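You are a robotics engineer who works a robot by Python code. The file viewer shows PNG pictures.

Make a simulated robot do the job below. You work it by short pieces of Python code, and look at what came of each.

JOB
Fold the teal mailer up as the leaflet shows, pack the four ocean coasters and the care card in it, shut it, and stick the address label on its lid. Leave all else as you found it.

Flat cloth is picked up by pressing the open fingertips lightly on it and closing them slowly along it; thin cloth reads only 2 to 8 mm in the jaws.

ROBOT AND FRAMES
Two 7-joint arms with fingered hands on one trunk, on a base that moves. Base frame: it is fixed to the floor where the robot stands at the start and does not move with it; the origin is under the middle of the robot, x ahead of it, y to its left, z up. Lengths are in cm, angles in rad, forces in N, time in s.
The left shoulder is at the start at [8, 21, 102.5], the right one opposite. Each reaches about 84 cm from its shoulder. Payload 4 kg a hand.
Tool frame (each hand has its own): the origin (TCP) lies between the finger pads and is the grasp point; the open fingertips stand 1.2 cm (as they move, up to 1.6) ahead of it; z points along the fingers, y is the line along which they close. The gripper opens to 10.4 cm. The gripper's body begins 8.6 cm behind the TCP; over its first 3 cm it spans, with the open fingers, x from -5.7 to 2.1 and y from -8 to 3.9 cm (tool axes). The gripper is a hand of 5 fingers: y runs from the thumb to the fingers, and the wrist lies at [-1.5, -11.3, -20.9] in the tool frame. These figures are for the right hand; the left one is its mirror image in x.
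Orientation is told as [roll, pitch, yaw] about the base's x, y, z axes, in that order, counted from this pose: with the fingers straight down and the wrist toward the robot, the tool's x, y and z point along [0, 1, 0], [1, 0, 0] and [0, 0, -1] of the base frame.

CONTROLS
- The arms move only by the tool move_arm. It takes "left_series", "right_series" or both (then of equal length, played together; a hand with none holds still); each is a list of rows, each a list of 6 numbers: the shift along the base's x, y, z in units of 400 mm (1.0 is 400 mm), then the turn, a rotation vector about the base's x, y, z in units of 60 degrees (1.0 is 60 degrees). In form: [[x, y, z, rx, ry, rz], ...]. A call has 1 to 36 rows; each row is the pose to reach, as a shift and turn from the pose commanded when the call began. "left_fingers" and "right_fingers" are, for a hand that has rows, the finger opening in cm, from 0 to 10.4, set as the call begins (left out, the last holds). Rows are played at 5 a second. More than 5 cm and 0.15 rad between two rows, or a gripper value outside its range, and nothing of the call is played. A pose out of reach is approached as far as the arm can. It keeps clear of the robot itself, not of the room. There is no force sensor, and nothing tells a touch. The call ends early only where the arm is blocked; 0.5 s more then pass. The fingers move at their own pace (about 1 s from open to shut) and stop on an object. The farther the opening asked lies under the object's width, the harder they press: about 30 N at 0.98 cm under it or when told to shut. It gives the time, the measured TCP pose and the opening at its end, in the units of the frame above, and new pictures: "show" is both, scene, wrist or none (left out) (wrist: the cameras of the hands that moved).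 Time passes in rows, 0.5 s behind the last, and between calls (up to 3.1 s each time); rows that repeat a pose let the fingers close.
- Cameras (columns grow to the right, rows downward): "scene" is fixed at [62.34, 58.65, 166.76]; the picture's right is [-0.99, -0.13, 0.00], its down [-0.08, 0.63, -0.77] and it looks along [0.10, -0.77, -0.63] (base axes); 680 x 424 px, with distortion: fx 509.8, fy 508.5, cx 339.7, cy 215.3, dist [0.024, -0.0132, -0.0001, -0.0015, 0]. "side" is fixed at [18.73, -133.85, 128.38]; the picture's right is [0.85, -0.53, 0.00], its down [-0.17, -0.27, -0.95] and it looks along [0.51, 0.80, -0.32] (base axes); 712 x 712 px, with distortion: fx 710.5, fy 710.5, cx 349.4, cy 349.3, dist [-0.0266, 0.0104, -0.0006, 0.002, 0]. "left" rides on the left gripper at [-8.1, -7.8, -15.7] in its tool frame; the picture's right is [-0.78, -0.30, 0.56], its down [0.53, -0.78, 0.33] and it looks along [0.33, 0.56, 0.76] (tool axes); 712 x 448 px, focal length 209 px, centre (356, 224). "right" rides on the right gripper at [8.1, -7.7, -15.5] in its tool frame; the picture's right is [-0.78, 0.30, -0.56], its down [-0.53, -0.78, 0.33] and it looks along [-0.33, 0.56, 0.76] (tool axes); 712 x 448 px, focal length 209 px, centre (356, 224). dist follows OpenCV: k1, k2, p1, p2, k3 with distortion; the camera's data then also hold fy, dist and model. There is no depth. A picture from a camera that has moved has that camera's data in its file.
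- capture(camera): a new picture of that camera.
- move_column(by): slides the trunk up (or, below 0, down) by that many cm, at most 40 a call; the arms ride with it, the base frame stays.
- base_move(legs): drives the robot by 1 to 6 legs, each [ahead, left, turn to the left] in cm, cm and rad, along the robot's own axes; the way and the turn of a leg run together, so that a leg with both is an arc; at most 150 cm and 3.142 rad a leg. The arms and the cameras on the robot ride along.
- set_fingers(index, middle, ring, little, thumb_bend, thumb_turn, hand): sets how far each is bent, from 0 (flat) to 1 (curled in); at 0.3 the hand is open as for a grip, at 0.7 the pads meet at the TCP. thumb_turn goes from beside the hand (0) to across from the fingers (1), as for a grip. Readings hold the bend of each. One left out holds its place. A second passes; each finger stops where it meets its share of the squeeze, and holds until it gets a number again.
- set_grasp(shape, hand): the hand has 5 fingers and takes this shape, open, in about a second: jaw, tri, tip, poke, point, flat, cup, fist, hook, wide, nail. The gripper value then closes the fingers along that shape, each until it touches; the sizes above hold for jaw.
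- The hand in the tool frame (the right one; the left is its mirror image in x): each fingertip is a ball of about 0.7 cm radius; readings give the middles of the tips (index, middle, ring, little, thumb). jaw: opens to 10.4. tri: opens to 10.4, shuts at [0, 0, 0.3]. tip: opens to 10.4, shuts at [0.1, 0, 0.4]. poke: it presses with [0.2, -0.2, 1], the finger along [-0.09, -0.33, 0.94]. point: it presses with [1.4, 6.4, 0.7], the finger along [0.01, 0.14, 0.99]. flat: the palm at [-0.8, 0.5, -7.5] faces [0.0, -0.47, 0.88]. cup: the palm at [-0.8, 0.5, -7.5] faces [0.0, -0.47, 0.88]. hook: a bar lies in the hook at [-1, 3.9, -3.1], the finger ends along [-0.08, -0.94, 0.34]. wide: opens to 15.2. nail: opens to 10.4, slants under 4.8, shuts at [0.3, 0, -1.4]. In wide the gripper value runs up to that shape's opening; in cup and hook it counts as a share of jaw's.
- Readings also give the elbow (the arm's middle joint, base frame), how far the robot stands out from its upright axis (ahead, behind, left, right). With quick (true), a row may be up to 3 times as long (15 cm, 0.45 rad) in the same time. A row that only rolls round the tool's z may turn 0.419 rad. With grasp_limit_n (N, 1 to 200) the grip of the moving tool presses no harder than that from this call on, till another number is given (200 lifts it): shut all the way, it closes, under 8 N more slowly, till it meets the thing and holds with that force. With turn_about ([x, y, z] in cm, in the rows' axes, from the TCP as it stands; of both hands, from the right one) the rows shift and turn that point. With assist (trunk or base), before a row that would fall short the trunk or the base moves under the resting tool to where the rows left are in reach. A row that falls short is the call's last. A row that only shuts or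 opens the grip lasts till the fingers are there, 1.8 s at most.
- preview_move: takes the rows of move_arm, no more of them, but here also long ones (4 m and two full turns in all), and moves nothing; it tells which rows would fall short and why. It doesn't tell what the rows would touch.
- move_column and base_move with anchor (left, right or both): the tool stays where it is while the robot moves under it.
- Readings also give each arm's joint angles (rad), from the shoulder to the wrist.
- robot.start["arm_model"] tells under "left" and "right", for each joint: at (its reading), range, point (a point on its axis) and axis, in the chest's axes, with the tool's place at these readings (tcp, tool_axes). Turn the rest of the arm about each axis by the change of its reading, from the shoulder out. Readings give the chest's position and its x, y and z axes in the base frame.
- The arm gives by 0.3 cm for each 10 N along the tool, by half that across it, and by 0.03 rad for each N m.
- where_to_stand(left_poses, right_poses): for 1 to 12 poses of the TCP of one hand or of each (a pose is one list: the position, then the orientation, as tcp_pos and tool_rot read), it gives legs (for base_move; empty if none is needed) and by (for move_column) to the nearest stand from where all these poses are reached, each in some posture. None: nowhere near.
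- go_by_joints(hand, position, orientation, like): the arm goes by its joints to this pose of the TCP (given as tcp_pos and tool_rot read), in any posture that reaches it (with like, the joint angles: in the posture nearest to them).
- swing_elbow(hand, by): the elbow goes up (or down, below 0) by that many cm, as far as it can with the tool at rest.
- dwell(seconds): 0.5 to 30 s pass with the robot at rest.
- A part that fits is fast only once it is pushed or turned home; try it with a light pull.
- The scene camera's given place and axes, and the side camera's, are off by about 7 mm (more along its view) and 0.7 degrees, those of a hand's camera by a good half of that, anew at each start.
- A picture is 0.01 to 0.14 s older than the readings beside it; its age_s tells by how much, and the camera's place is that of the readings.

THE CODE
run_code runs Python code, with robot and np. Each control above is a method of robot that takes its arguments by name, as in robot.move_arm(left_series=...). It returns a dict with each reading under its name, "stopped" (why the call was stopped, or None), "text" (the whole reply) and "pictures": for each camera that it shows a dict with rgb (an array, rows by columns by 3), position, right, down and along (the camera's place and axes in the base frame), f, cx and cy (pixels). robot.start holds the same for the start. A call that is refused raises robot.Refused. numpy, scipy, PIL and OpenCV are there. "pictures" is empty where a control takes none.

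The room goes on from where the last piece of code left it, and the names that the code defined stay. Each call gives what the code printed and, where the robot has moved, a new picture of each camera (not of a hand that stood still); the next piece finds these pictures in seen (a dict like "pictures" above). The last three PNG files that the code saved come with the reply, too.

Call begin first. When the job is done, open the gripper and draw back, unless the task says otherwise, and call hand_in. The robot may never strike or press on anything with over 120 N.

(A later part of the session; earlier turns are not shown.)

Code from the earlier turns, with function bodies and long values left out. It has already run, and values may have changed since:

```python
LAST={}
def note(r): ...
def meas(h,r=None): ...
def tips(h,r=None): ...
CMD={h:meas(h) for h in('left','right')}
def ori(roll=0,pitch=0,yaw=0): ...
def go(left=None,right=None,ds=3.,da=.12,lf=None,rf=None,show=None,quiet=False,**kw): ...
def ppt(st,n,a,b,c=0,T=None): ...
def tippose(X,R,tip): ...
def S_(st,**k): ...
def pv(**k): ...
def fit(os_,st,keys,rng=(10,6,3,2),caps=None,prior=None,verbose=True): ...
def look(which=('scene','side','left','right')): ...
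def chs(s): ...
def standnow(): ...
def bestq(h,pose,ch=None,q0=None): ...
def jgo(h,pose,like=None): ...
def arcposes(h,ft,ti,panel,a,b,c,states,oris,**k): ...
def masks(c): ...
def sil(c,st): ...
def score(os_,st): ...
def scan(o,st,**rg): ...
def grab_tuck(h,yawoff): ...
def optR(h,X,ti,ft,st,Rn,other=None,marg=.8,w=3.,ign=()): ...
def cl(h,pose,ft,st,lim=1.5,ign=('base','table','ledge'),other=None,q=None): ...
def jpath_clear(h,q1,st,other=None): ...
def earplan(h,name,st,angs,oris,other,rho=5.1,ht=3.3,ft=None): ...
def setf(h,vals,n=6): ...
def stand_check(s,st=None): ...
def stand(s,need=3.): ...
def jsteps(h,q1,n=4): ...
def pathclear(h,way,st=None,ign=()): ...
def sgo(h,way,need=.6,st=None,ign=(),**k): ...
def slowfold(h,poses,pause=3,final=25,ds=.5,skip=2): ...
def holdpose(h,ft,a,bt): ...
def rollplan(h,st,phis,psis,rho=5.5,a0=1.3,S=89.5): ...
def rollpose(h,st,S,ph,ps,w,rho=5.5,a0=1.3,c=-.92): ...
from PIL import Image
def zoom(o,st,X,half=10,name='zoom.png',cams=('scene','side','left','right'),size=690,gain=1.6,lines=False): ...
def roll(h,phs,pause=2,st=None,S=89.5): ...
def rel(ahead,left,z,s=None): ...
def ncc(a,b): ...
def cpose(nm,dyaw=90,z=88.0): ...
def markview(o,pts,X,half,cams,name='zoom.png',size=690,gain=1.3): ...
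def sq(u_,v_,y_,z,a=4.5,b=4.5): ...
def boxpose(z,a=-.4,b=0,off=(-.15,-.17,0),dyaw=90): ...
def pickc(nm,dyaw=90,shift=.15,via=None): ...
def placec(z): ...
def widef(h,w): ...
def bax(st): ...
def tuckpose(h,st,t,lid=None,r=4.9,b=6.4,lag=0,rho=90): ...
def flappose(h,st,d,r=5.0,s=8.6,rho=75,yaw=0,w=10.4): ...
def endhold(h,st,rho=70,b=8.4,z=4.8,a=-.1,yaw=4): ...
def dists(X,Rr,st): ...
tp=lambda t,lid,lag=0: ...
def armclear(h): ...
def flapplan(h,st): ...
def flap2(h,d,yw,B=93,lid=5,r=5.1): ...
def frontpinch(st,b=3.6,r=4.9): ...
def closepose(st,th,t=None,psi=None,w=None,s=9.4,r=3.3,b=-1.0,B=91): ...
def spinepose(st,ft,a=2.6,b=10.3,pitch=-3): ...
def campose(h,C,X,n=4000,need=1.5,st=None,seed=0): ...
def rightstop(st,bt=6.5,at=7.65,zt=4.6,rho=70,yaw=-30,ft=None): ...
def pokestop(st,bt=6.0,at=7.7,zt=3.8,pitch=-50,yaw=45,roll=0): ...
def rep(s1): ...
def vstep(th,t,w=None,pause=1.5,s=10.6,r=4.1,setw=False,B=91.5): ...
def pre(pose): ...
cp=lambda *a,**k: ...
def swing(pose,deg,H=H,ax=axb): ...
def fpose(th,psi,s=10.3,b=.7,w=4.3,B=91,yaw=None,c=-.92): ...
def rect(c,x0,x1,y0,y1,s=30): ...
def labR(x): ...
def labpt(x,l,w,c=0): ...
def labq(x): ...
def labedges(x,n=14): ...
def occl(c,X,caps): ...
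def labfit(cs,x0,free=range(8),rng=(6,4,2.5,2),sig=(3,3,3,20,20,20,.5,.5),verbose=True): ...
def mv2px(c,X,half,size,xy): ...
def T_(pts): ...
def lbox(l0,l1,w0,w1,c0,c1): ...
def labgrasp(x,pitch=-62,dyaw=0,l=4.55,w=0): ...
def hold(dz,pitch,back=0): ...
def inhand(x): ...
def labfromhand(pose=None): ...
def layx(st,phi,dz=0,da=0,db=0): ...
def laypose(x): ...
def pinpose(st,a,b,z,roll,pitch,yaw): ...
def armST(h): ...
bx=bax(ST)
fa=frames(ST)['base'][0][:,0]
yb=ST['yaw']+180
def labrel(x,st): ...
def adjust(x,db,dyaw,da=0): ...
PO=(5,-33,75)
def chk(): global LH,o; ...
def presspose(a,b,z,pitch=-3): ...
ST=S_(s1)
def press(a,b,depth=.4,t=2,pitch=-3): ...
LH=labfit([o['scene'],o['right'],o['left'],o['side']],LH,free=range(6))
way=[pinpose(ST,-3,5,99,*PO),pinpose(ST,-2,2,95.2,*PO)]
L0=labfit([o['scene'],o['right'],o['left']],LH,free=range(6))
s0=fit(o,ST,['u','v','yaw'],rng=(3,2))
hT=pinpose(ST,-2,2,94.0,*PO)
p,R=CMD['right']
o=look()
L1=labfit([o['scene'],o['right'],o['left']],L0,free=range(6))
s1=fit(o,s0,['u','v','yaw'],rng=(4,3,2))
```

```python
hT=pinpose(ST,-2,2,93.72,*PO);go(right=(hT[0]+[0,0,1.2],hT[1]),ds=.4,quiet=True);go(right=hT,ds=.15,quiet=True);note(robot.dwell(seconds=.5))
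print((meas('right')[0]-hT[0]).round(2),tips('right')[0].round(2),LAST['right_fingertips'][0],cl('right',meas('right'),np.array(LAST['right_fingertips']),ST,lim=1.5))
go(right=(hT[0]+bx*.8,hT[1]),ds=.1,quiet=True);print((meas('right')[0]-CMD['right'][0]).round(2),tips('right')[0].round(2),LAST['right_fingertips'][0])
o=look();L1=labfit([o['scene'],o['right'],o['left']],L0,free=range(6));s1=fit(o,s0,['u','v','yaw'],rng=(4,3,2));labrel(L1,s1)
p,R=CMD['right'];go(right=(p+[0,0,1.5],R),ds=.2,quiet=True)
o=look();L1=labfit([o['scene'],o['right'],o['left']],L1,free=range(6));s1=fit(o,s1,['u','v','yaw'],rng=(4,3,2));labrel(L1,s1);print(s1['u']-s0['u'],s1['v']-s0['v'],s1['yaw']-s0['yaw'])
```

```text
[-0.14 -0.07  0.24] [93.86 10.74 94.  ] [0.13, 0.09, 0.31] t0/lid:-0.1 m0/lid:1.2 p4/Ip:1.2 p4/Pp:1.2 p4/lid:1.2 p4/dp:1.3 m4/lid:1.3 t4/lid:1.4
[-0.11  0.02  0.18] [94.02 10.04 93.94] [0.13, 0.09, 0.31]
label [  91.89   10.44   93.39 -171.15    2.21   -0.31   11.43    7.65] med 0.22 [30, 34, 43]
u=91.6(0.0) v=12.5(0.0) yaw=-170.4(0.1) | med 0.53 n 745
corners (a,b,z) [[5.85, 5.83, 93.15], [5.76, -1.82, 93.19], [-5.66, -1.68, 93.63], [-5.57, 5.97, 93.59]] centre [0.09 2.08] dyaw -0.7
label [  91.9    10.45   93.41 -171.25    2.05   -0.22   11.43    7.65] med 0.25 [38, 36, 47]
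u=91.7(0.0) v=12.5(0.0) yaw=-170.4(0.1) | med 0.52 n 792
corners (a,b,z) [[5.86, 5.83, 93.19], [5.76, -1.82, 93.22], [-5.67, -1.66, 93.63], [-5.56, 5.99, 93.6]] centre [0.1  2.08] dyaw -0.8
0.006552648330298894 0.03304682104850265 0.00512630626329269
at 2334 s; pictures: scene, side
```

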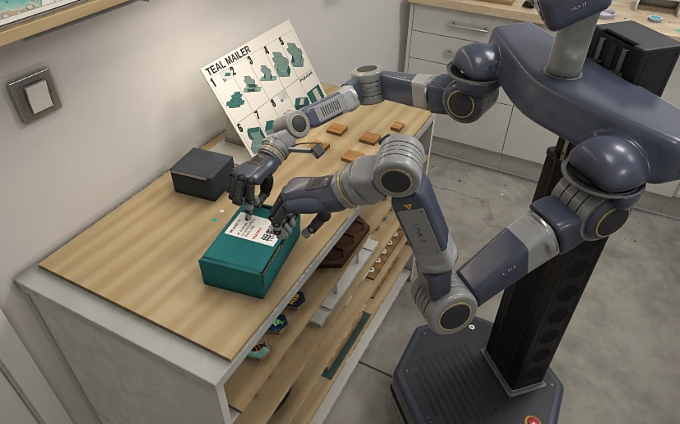

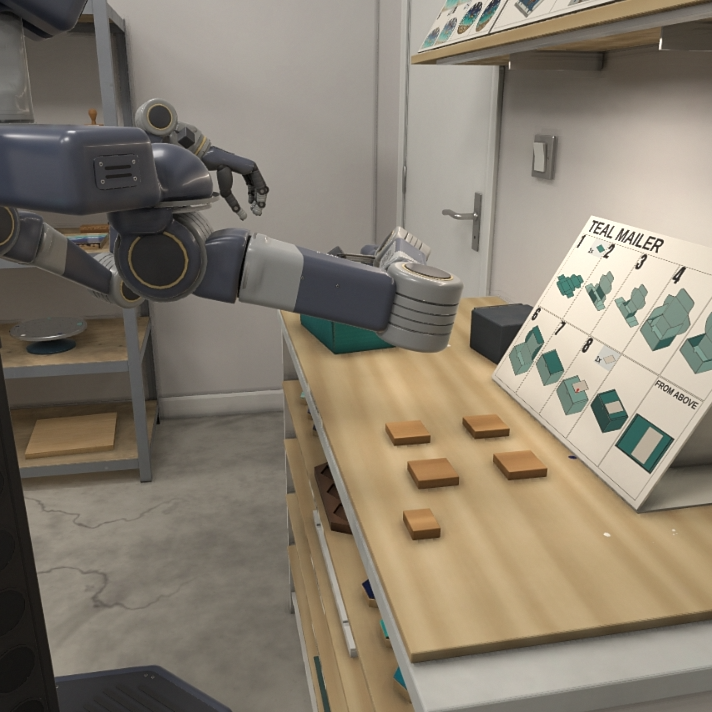

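```python
p,R=CMD['right'];vw=pinpose(ST,-6,17,104,15,-10,60)
sgo('right',[(p+[0,0,4],R),vw],st=ST,ds=1.5,need=.5);print(armST('right'))
go(left=CMD['left'],lf=10.4,quiet=True);note(robot.dwell(seconds=1));ftO=np.array(LAST['left_fingertips']);print(ftO)
def padpose(a,b,z,pitch=-28):
    X=ppt(ST,'base',a,b);X[2]=z;return tippose(X,ori(0,pitch,yb),ftO[1])
print(cl('left',padpose(2,1.8,93.8),ftO,ST,lim=2.5,ign=()))
way=[padpose(4,1.8,103),padpose(2,1.8,95.2)]
print(pathclear('left',way,ST));pv(left=way)
```

```text
[(4.86, 'wrist', 'leaf'), (7.39, 'fore', 'leaf')]
[[-0.63  5.96  0.21]
 [ 1.07  5.89  0.43]
 [ 2.81  6.07  0.15]
 [ 4.3   5.64 -1.78]
 [ 0.08 -5.9   0.07]]
t1/lid:-0.3 t0/lid:-0.1 t2/lid:0.0 m0/lid:1.1 m1/lid:1.1 m2/lid:1.2 t3/lid:1.5 t4/table:1.9
(1.1, 't1', 'lid', '15/15')
every row is in reach
at 2344 s; pictures: scene, right, left, side
```

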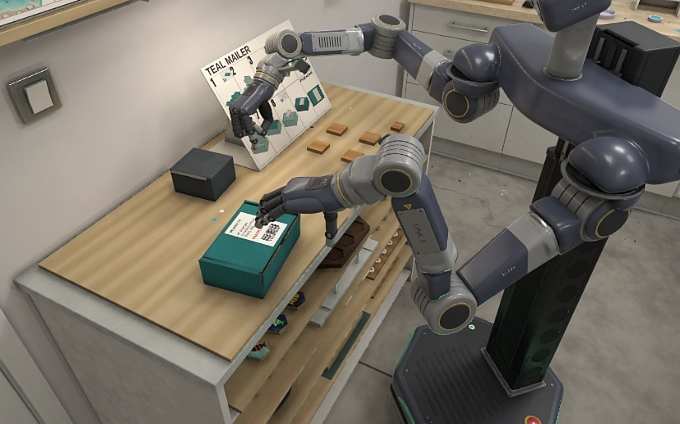

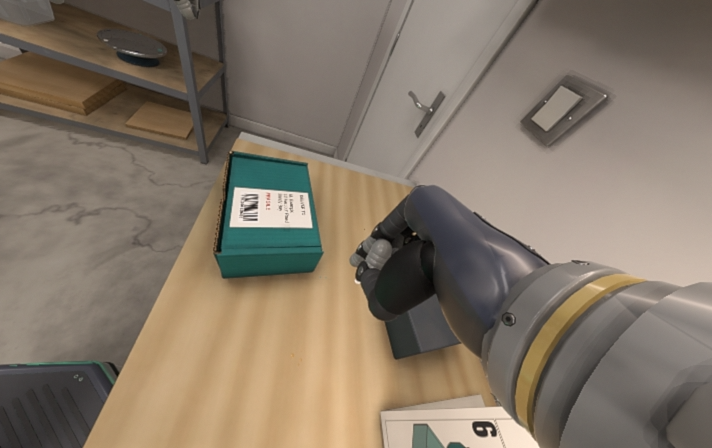

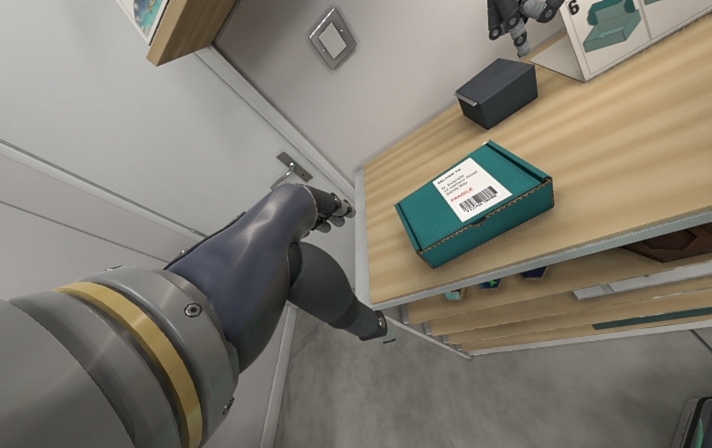

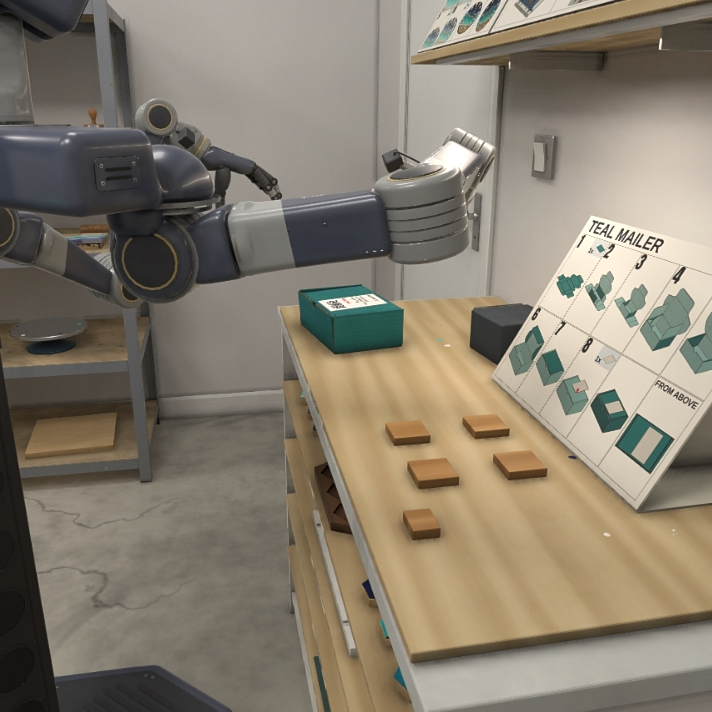

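```python
sgo('left',way,st=ST,ds=1.5,need=.5);print(armST('left'))
o=look();L0=labfit([o['scene'],o['right'],o['side']],L1,free=range(6));s0=fit(o,s1,['u','v','yaw'],rng=(3,2));labrel(L0,s0)
hT=padpose(2,1.8,93.55);go(left=hT,ds=.15,quiet=True);note(robot.dwell(seconds=.5))
print((meas('left')[0]-hT[0]).round(2),tips('left')[:3].round(2).tolist(),LAST['left_fingertips'][:3])
go(left=(hT[0]+fa*.6,hT[1]),ds=.1,quiet=True);print((meas('left')[0]-CMD['left'][0]).round(2),tips('left')[:3].round(2).tolist(),LAST['left_fingertips'][:3])
p,R=CMD['left'];go(left=(p+[0,0,1.65],R),ds=.2,quiet=True)
o=look();L1=labfit([o['scene'],o['right'],o['side']],L0,free=range(6));s1=fit(o,s0,['u','v','yaw'],rng=(4,3,2));labrel(L1,s1);print('box moved',s1['u']-s0['u'],s1['v']-s0['v'],s1['yaw']-s0['yaw'],'label moved',(L1[:3]-L0[:3]).round(2))
zoom(o,None,ppt(ST,'base',0,1)+[0,0,7],half=12,gain=1.2)
```

```text
[]
label [  91.85   10.48   93.32 -171.56    2.55   -0.54   11.43    7.65] med 0.24 [32, 42, 46]
u=91.7(0.0) v=12.4(0.0) yaw=-170.5(0.1) | med 0.51 n 901
corners (a,b,z) [[5.94, 5.63, 93.03], [5.8, -2.01, 93.1], [-5.61, -1.8, 93.61], [-5.48, 5.84, 93.54]] centre [0.16 1.92] dyaw -1.1
[-0.    0.03  0.1 ] [[90.08, 8.63, 93.96], [90.03, 10.41, 93.8], [89.66, 12.02, 94.02]] [[-0.6, 5.91, 0.13], [1.16, 6.05, 0.39], [2.81, 6.07, 0.15]]
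[0.15 0.09 0.37] [[89.32, 8.54, 93.82], [89.27, 10.43, 93.99], [89.19, 11.99, 94.33]] [[-0.61, 5.44, 0.37], [1.26, 5.75, 0.36], [2.81, 6.07, 0.15]]
label [  91.85   10.47   93.33 -171.45    2.43   -0.64   11.43    7.65] med 0.25 [33, 41, 45]
u=91.7(0.0) v=12.4(0.0) yaw=-170.5(0.1) | med 0.51 n 912
corners (a,b,z) [[5.92, 5.67, 93.04], [5.8, -1.97, 93.13], [-5.62, -1.79, 93.61], [-5.5, 5.86, 93.53]] centre [0.15 1.94] dyaw -0.9
box moved -0.018938224519743585 0.018171507285659416 -0.013686290921157251 label moved [-0.   -0.01  0.01]
at 2360 s; pictures: scene, left, side, zoom.png
```

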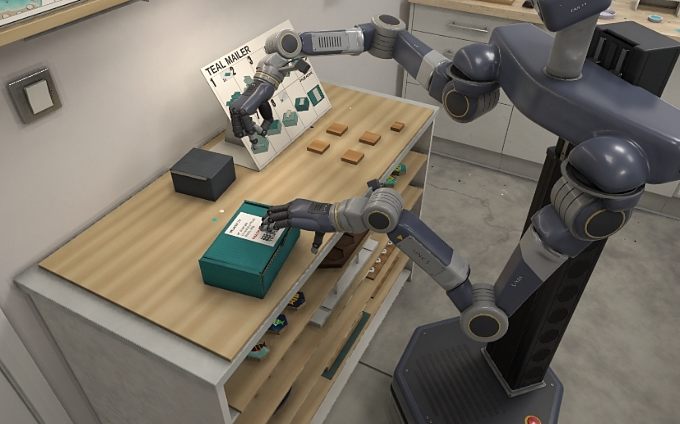

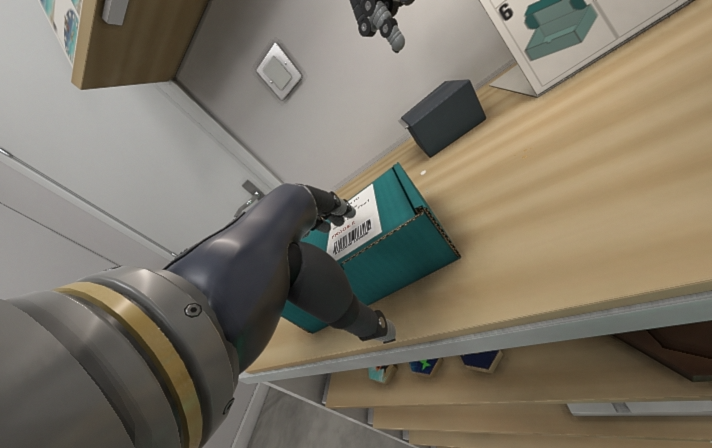

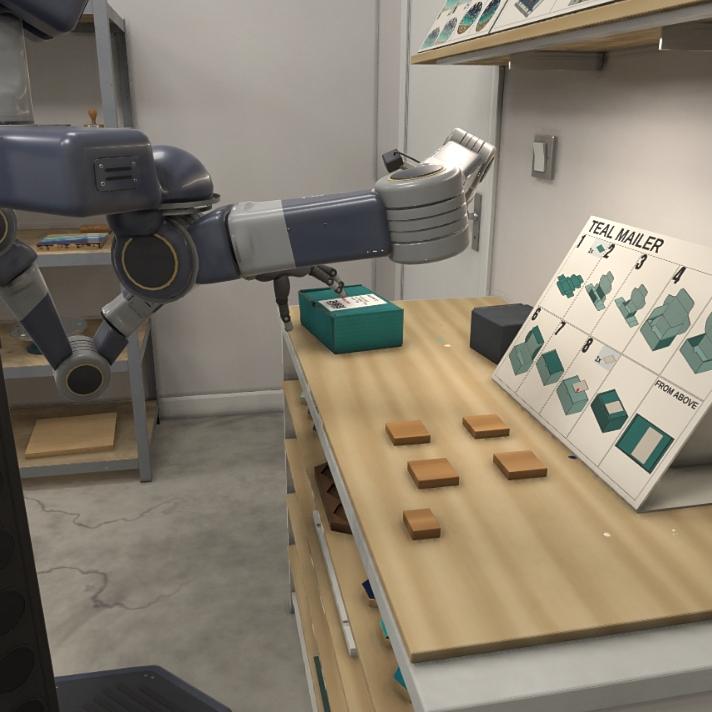

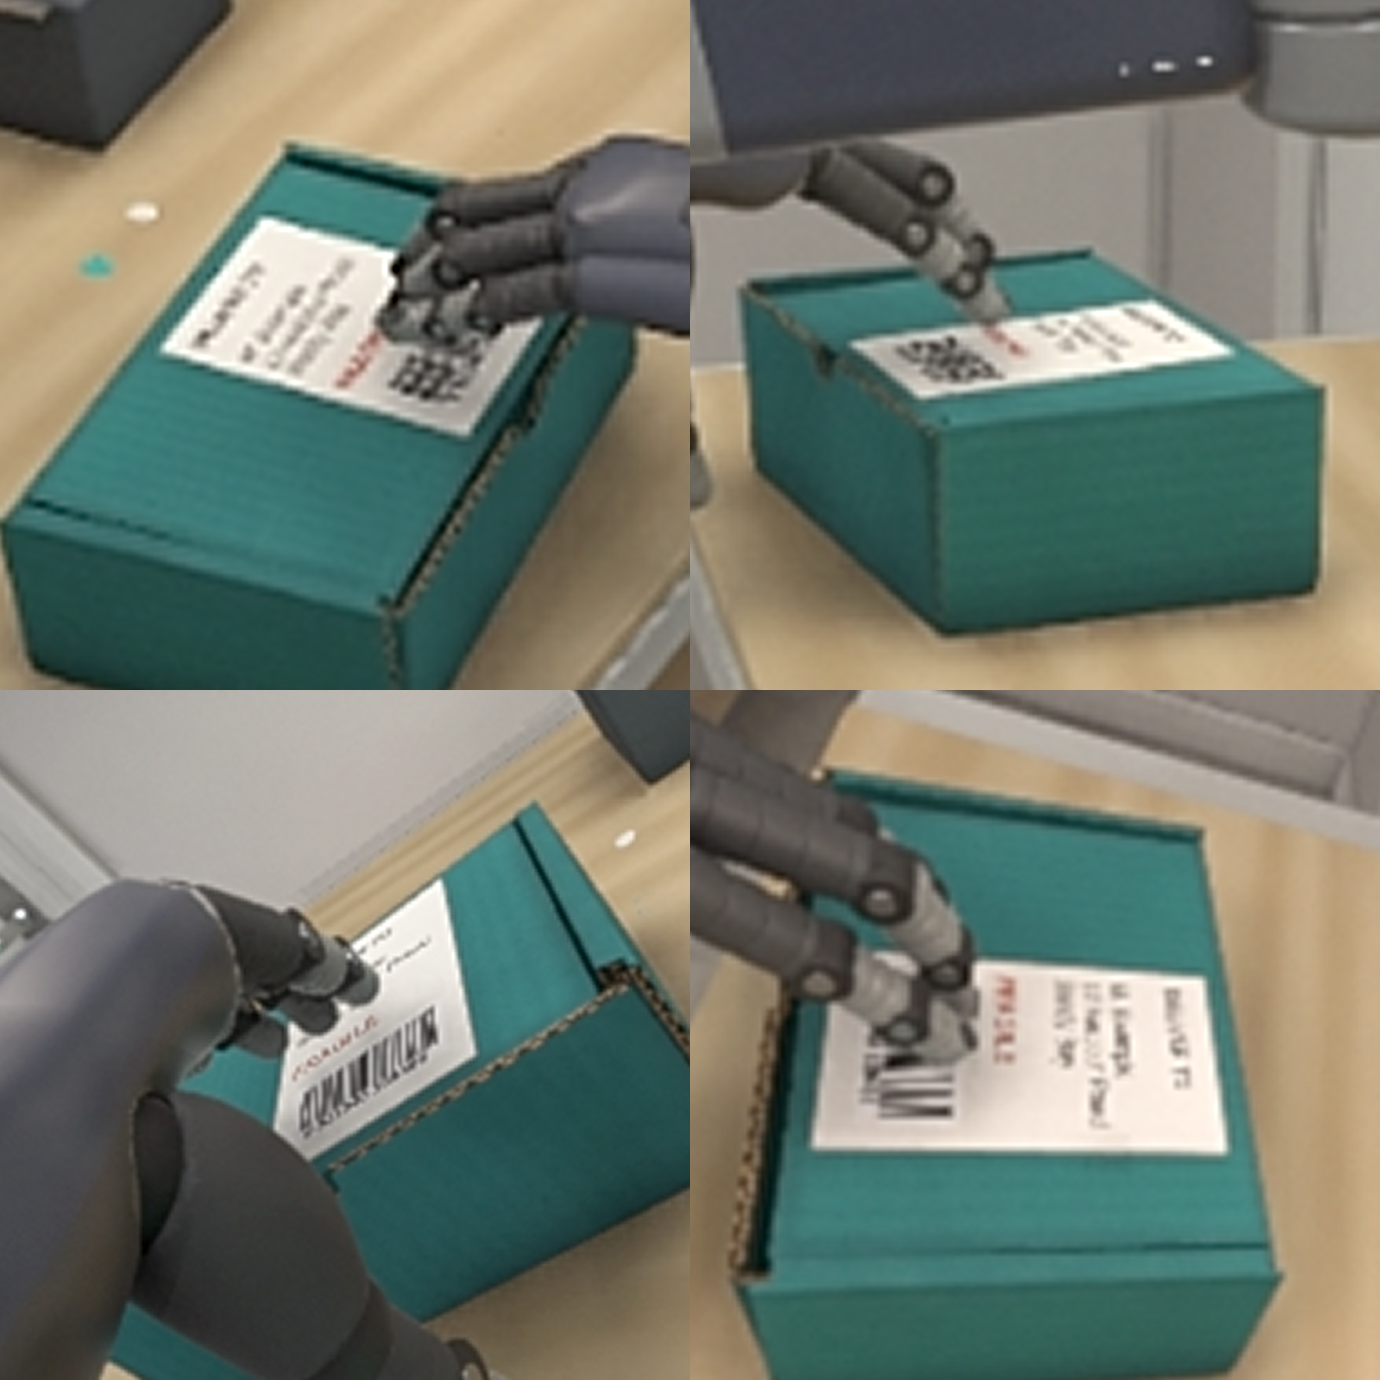

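```python
p,R=CMD['left'];sgo('left',[(p+[0,0,6]+fa*1,R),(p+fa*8-bx*8+[0,0,15],R)],st=ST,need=.5)
p,R=CMD['right'];sgo('right',[(p+[-12,-6,4],R)],st=ST)
note(robot.set_grasp(shape='jaw',hand='right'));go(right=CMD['right'],rf=10.4,quiet=True)
o=look();oF=o
sn=standnow();stand([sn[0]-18,sn[1],sn[2],sn[3]+6],need=4)
note(robot.dwell(seconds=20))
print(meas('left')[0],meas('right')[0],LAST['left_gripper_width'],LAST['right_gripper_width'])
o=look();L2=labfit([o['scene'],o['side']],L1,free=range(6));s2=fit(o,s1,['u','v','yaw','lid','B','F'],rng=(3,2));labrel(L2,s2)
A=[np.asarray(robot.start['pictures']['scene']['rgb']),np.asarray(o['scene']['rgb'])]
Image.fromarray(np.hstack(A)).save('a.png')
zoom(oF,None,ppt(ST,'base',0,0)+[0,0,5],half=14,gain=1.2)
```

```text
sweep (14.8, 'right', 'palm', 'leaf')
stand now [ 22.25 -25.27] 44.7 119.0
[ 57.21  14.48 113.87] [ 70.7   -9.95 114.39] 9.43 9.59
label [  91.8    10.35   93.32 -171.45    2.51   -0.4    11.43    7.65] med 0.02 [56, 55]
u=91.6(0.0) v=12.5(0.0) yaw=-170.4(0.1) lid=87.6(0.5) B=91.6(0.4) F=88.0(0.4) | med 0.49 n 1039
corners (a,b,z) [[5.98, 5.86, 93.04], [5.84, -1.79, 93.09], [-5.58, -1.58, 93.6], [-5.44, 6.07, 93.54]] centre [0.2  2.14] dyaw -1.1
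at 2393 s; pictures: scene, right, left, side, a.png, zoom.png
```

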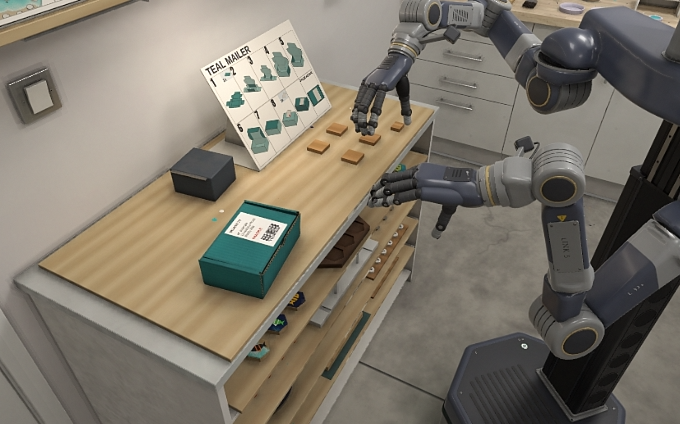

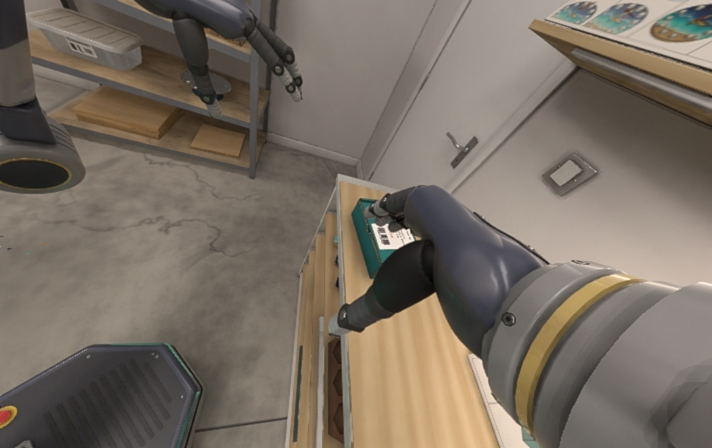

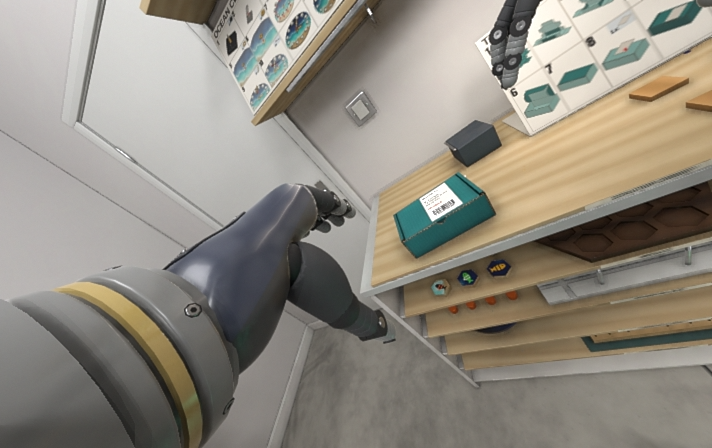

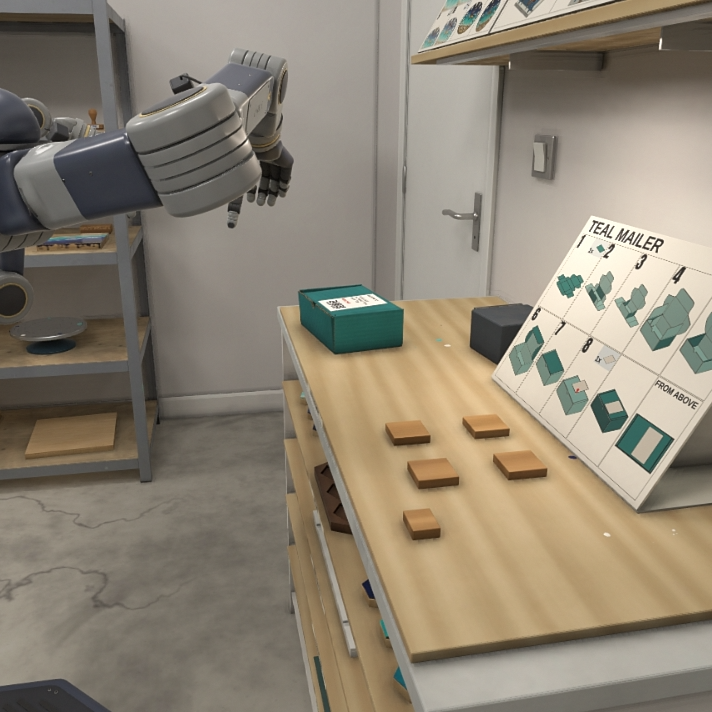

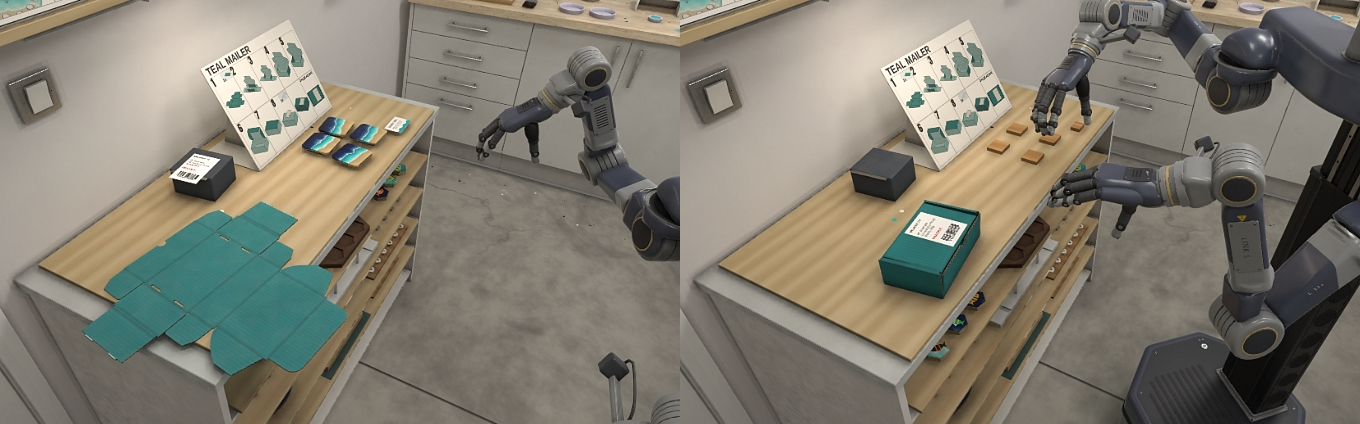

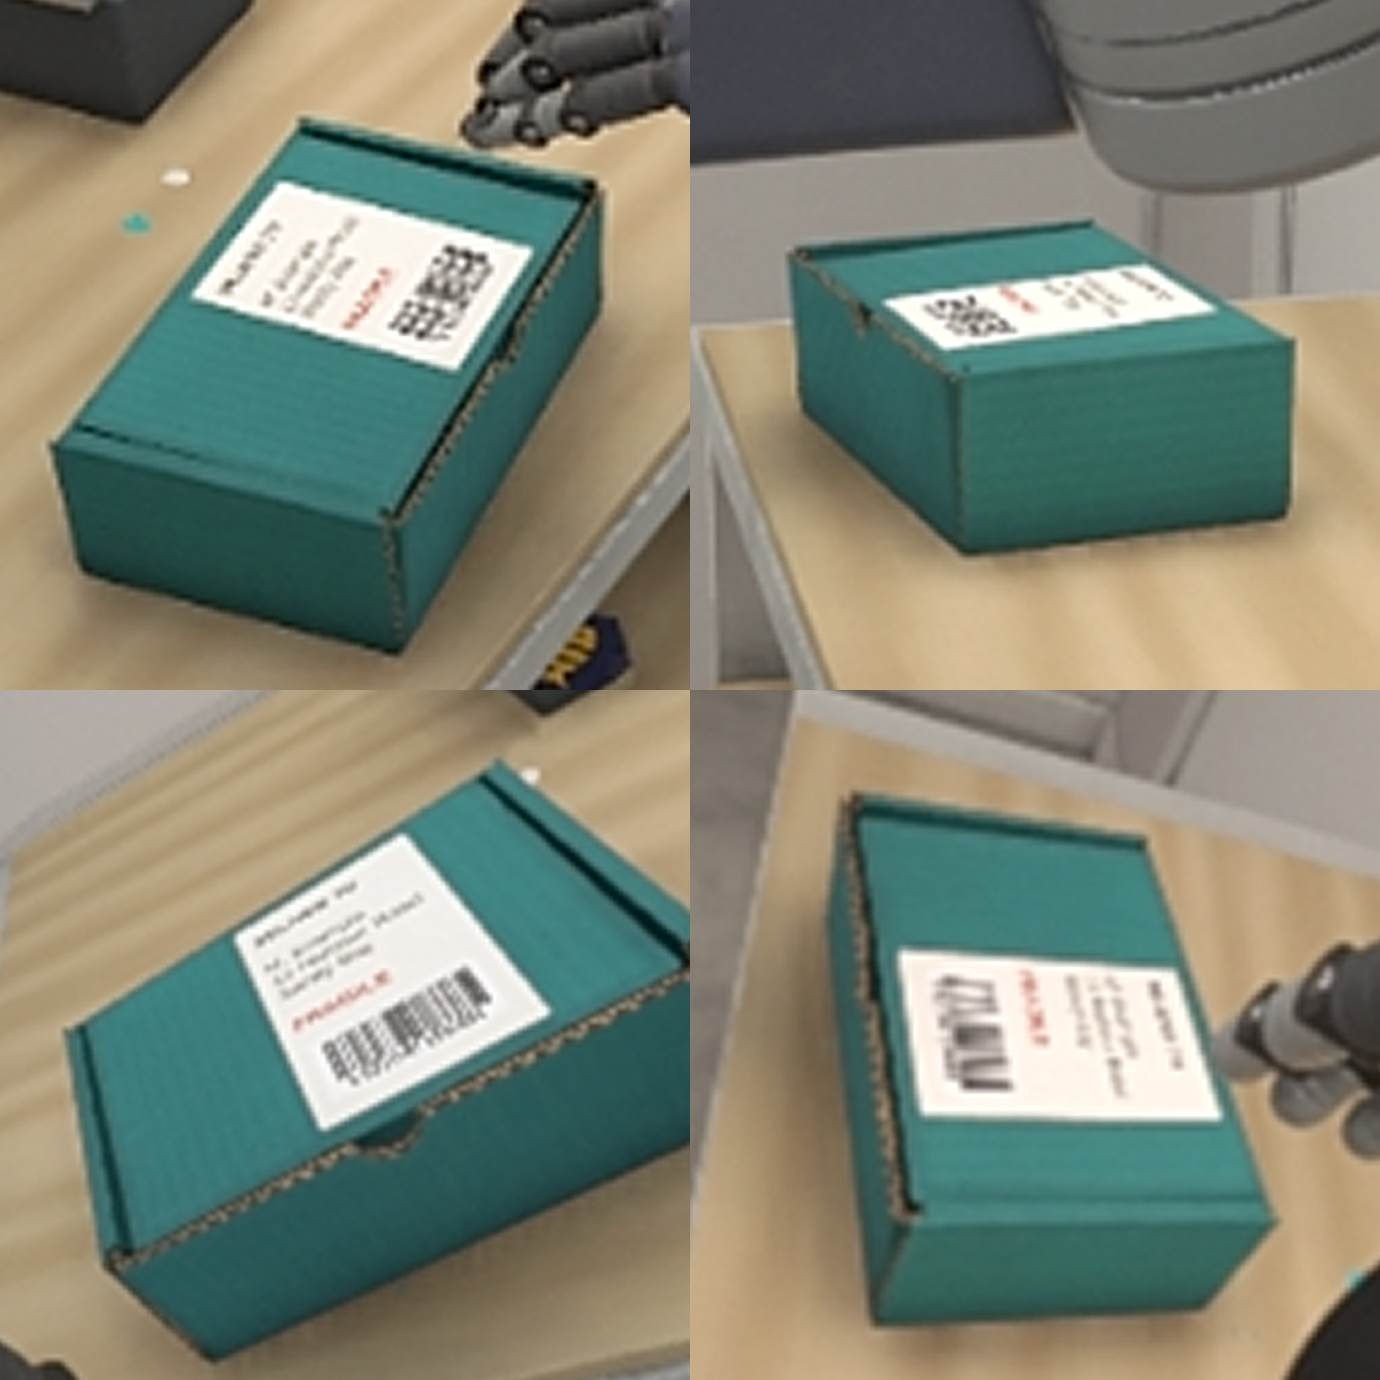

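Request:
hand_in()

```text
Handed in.
```

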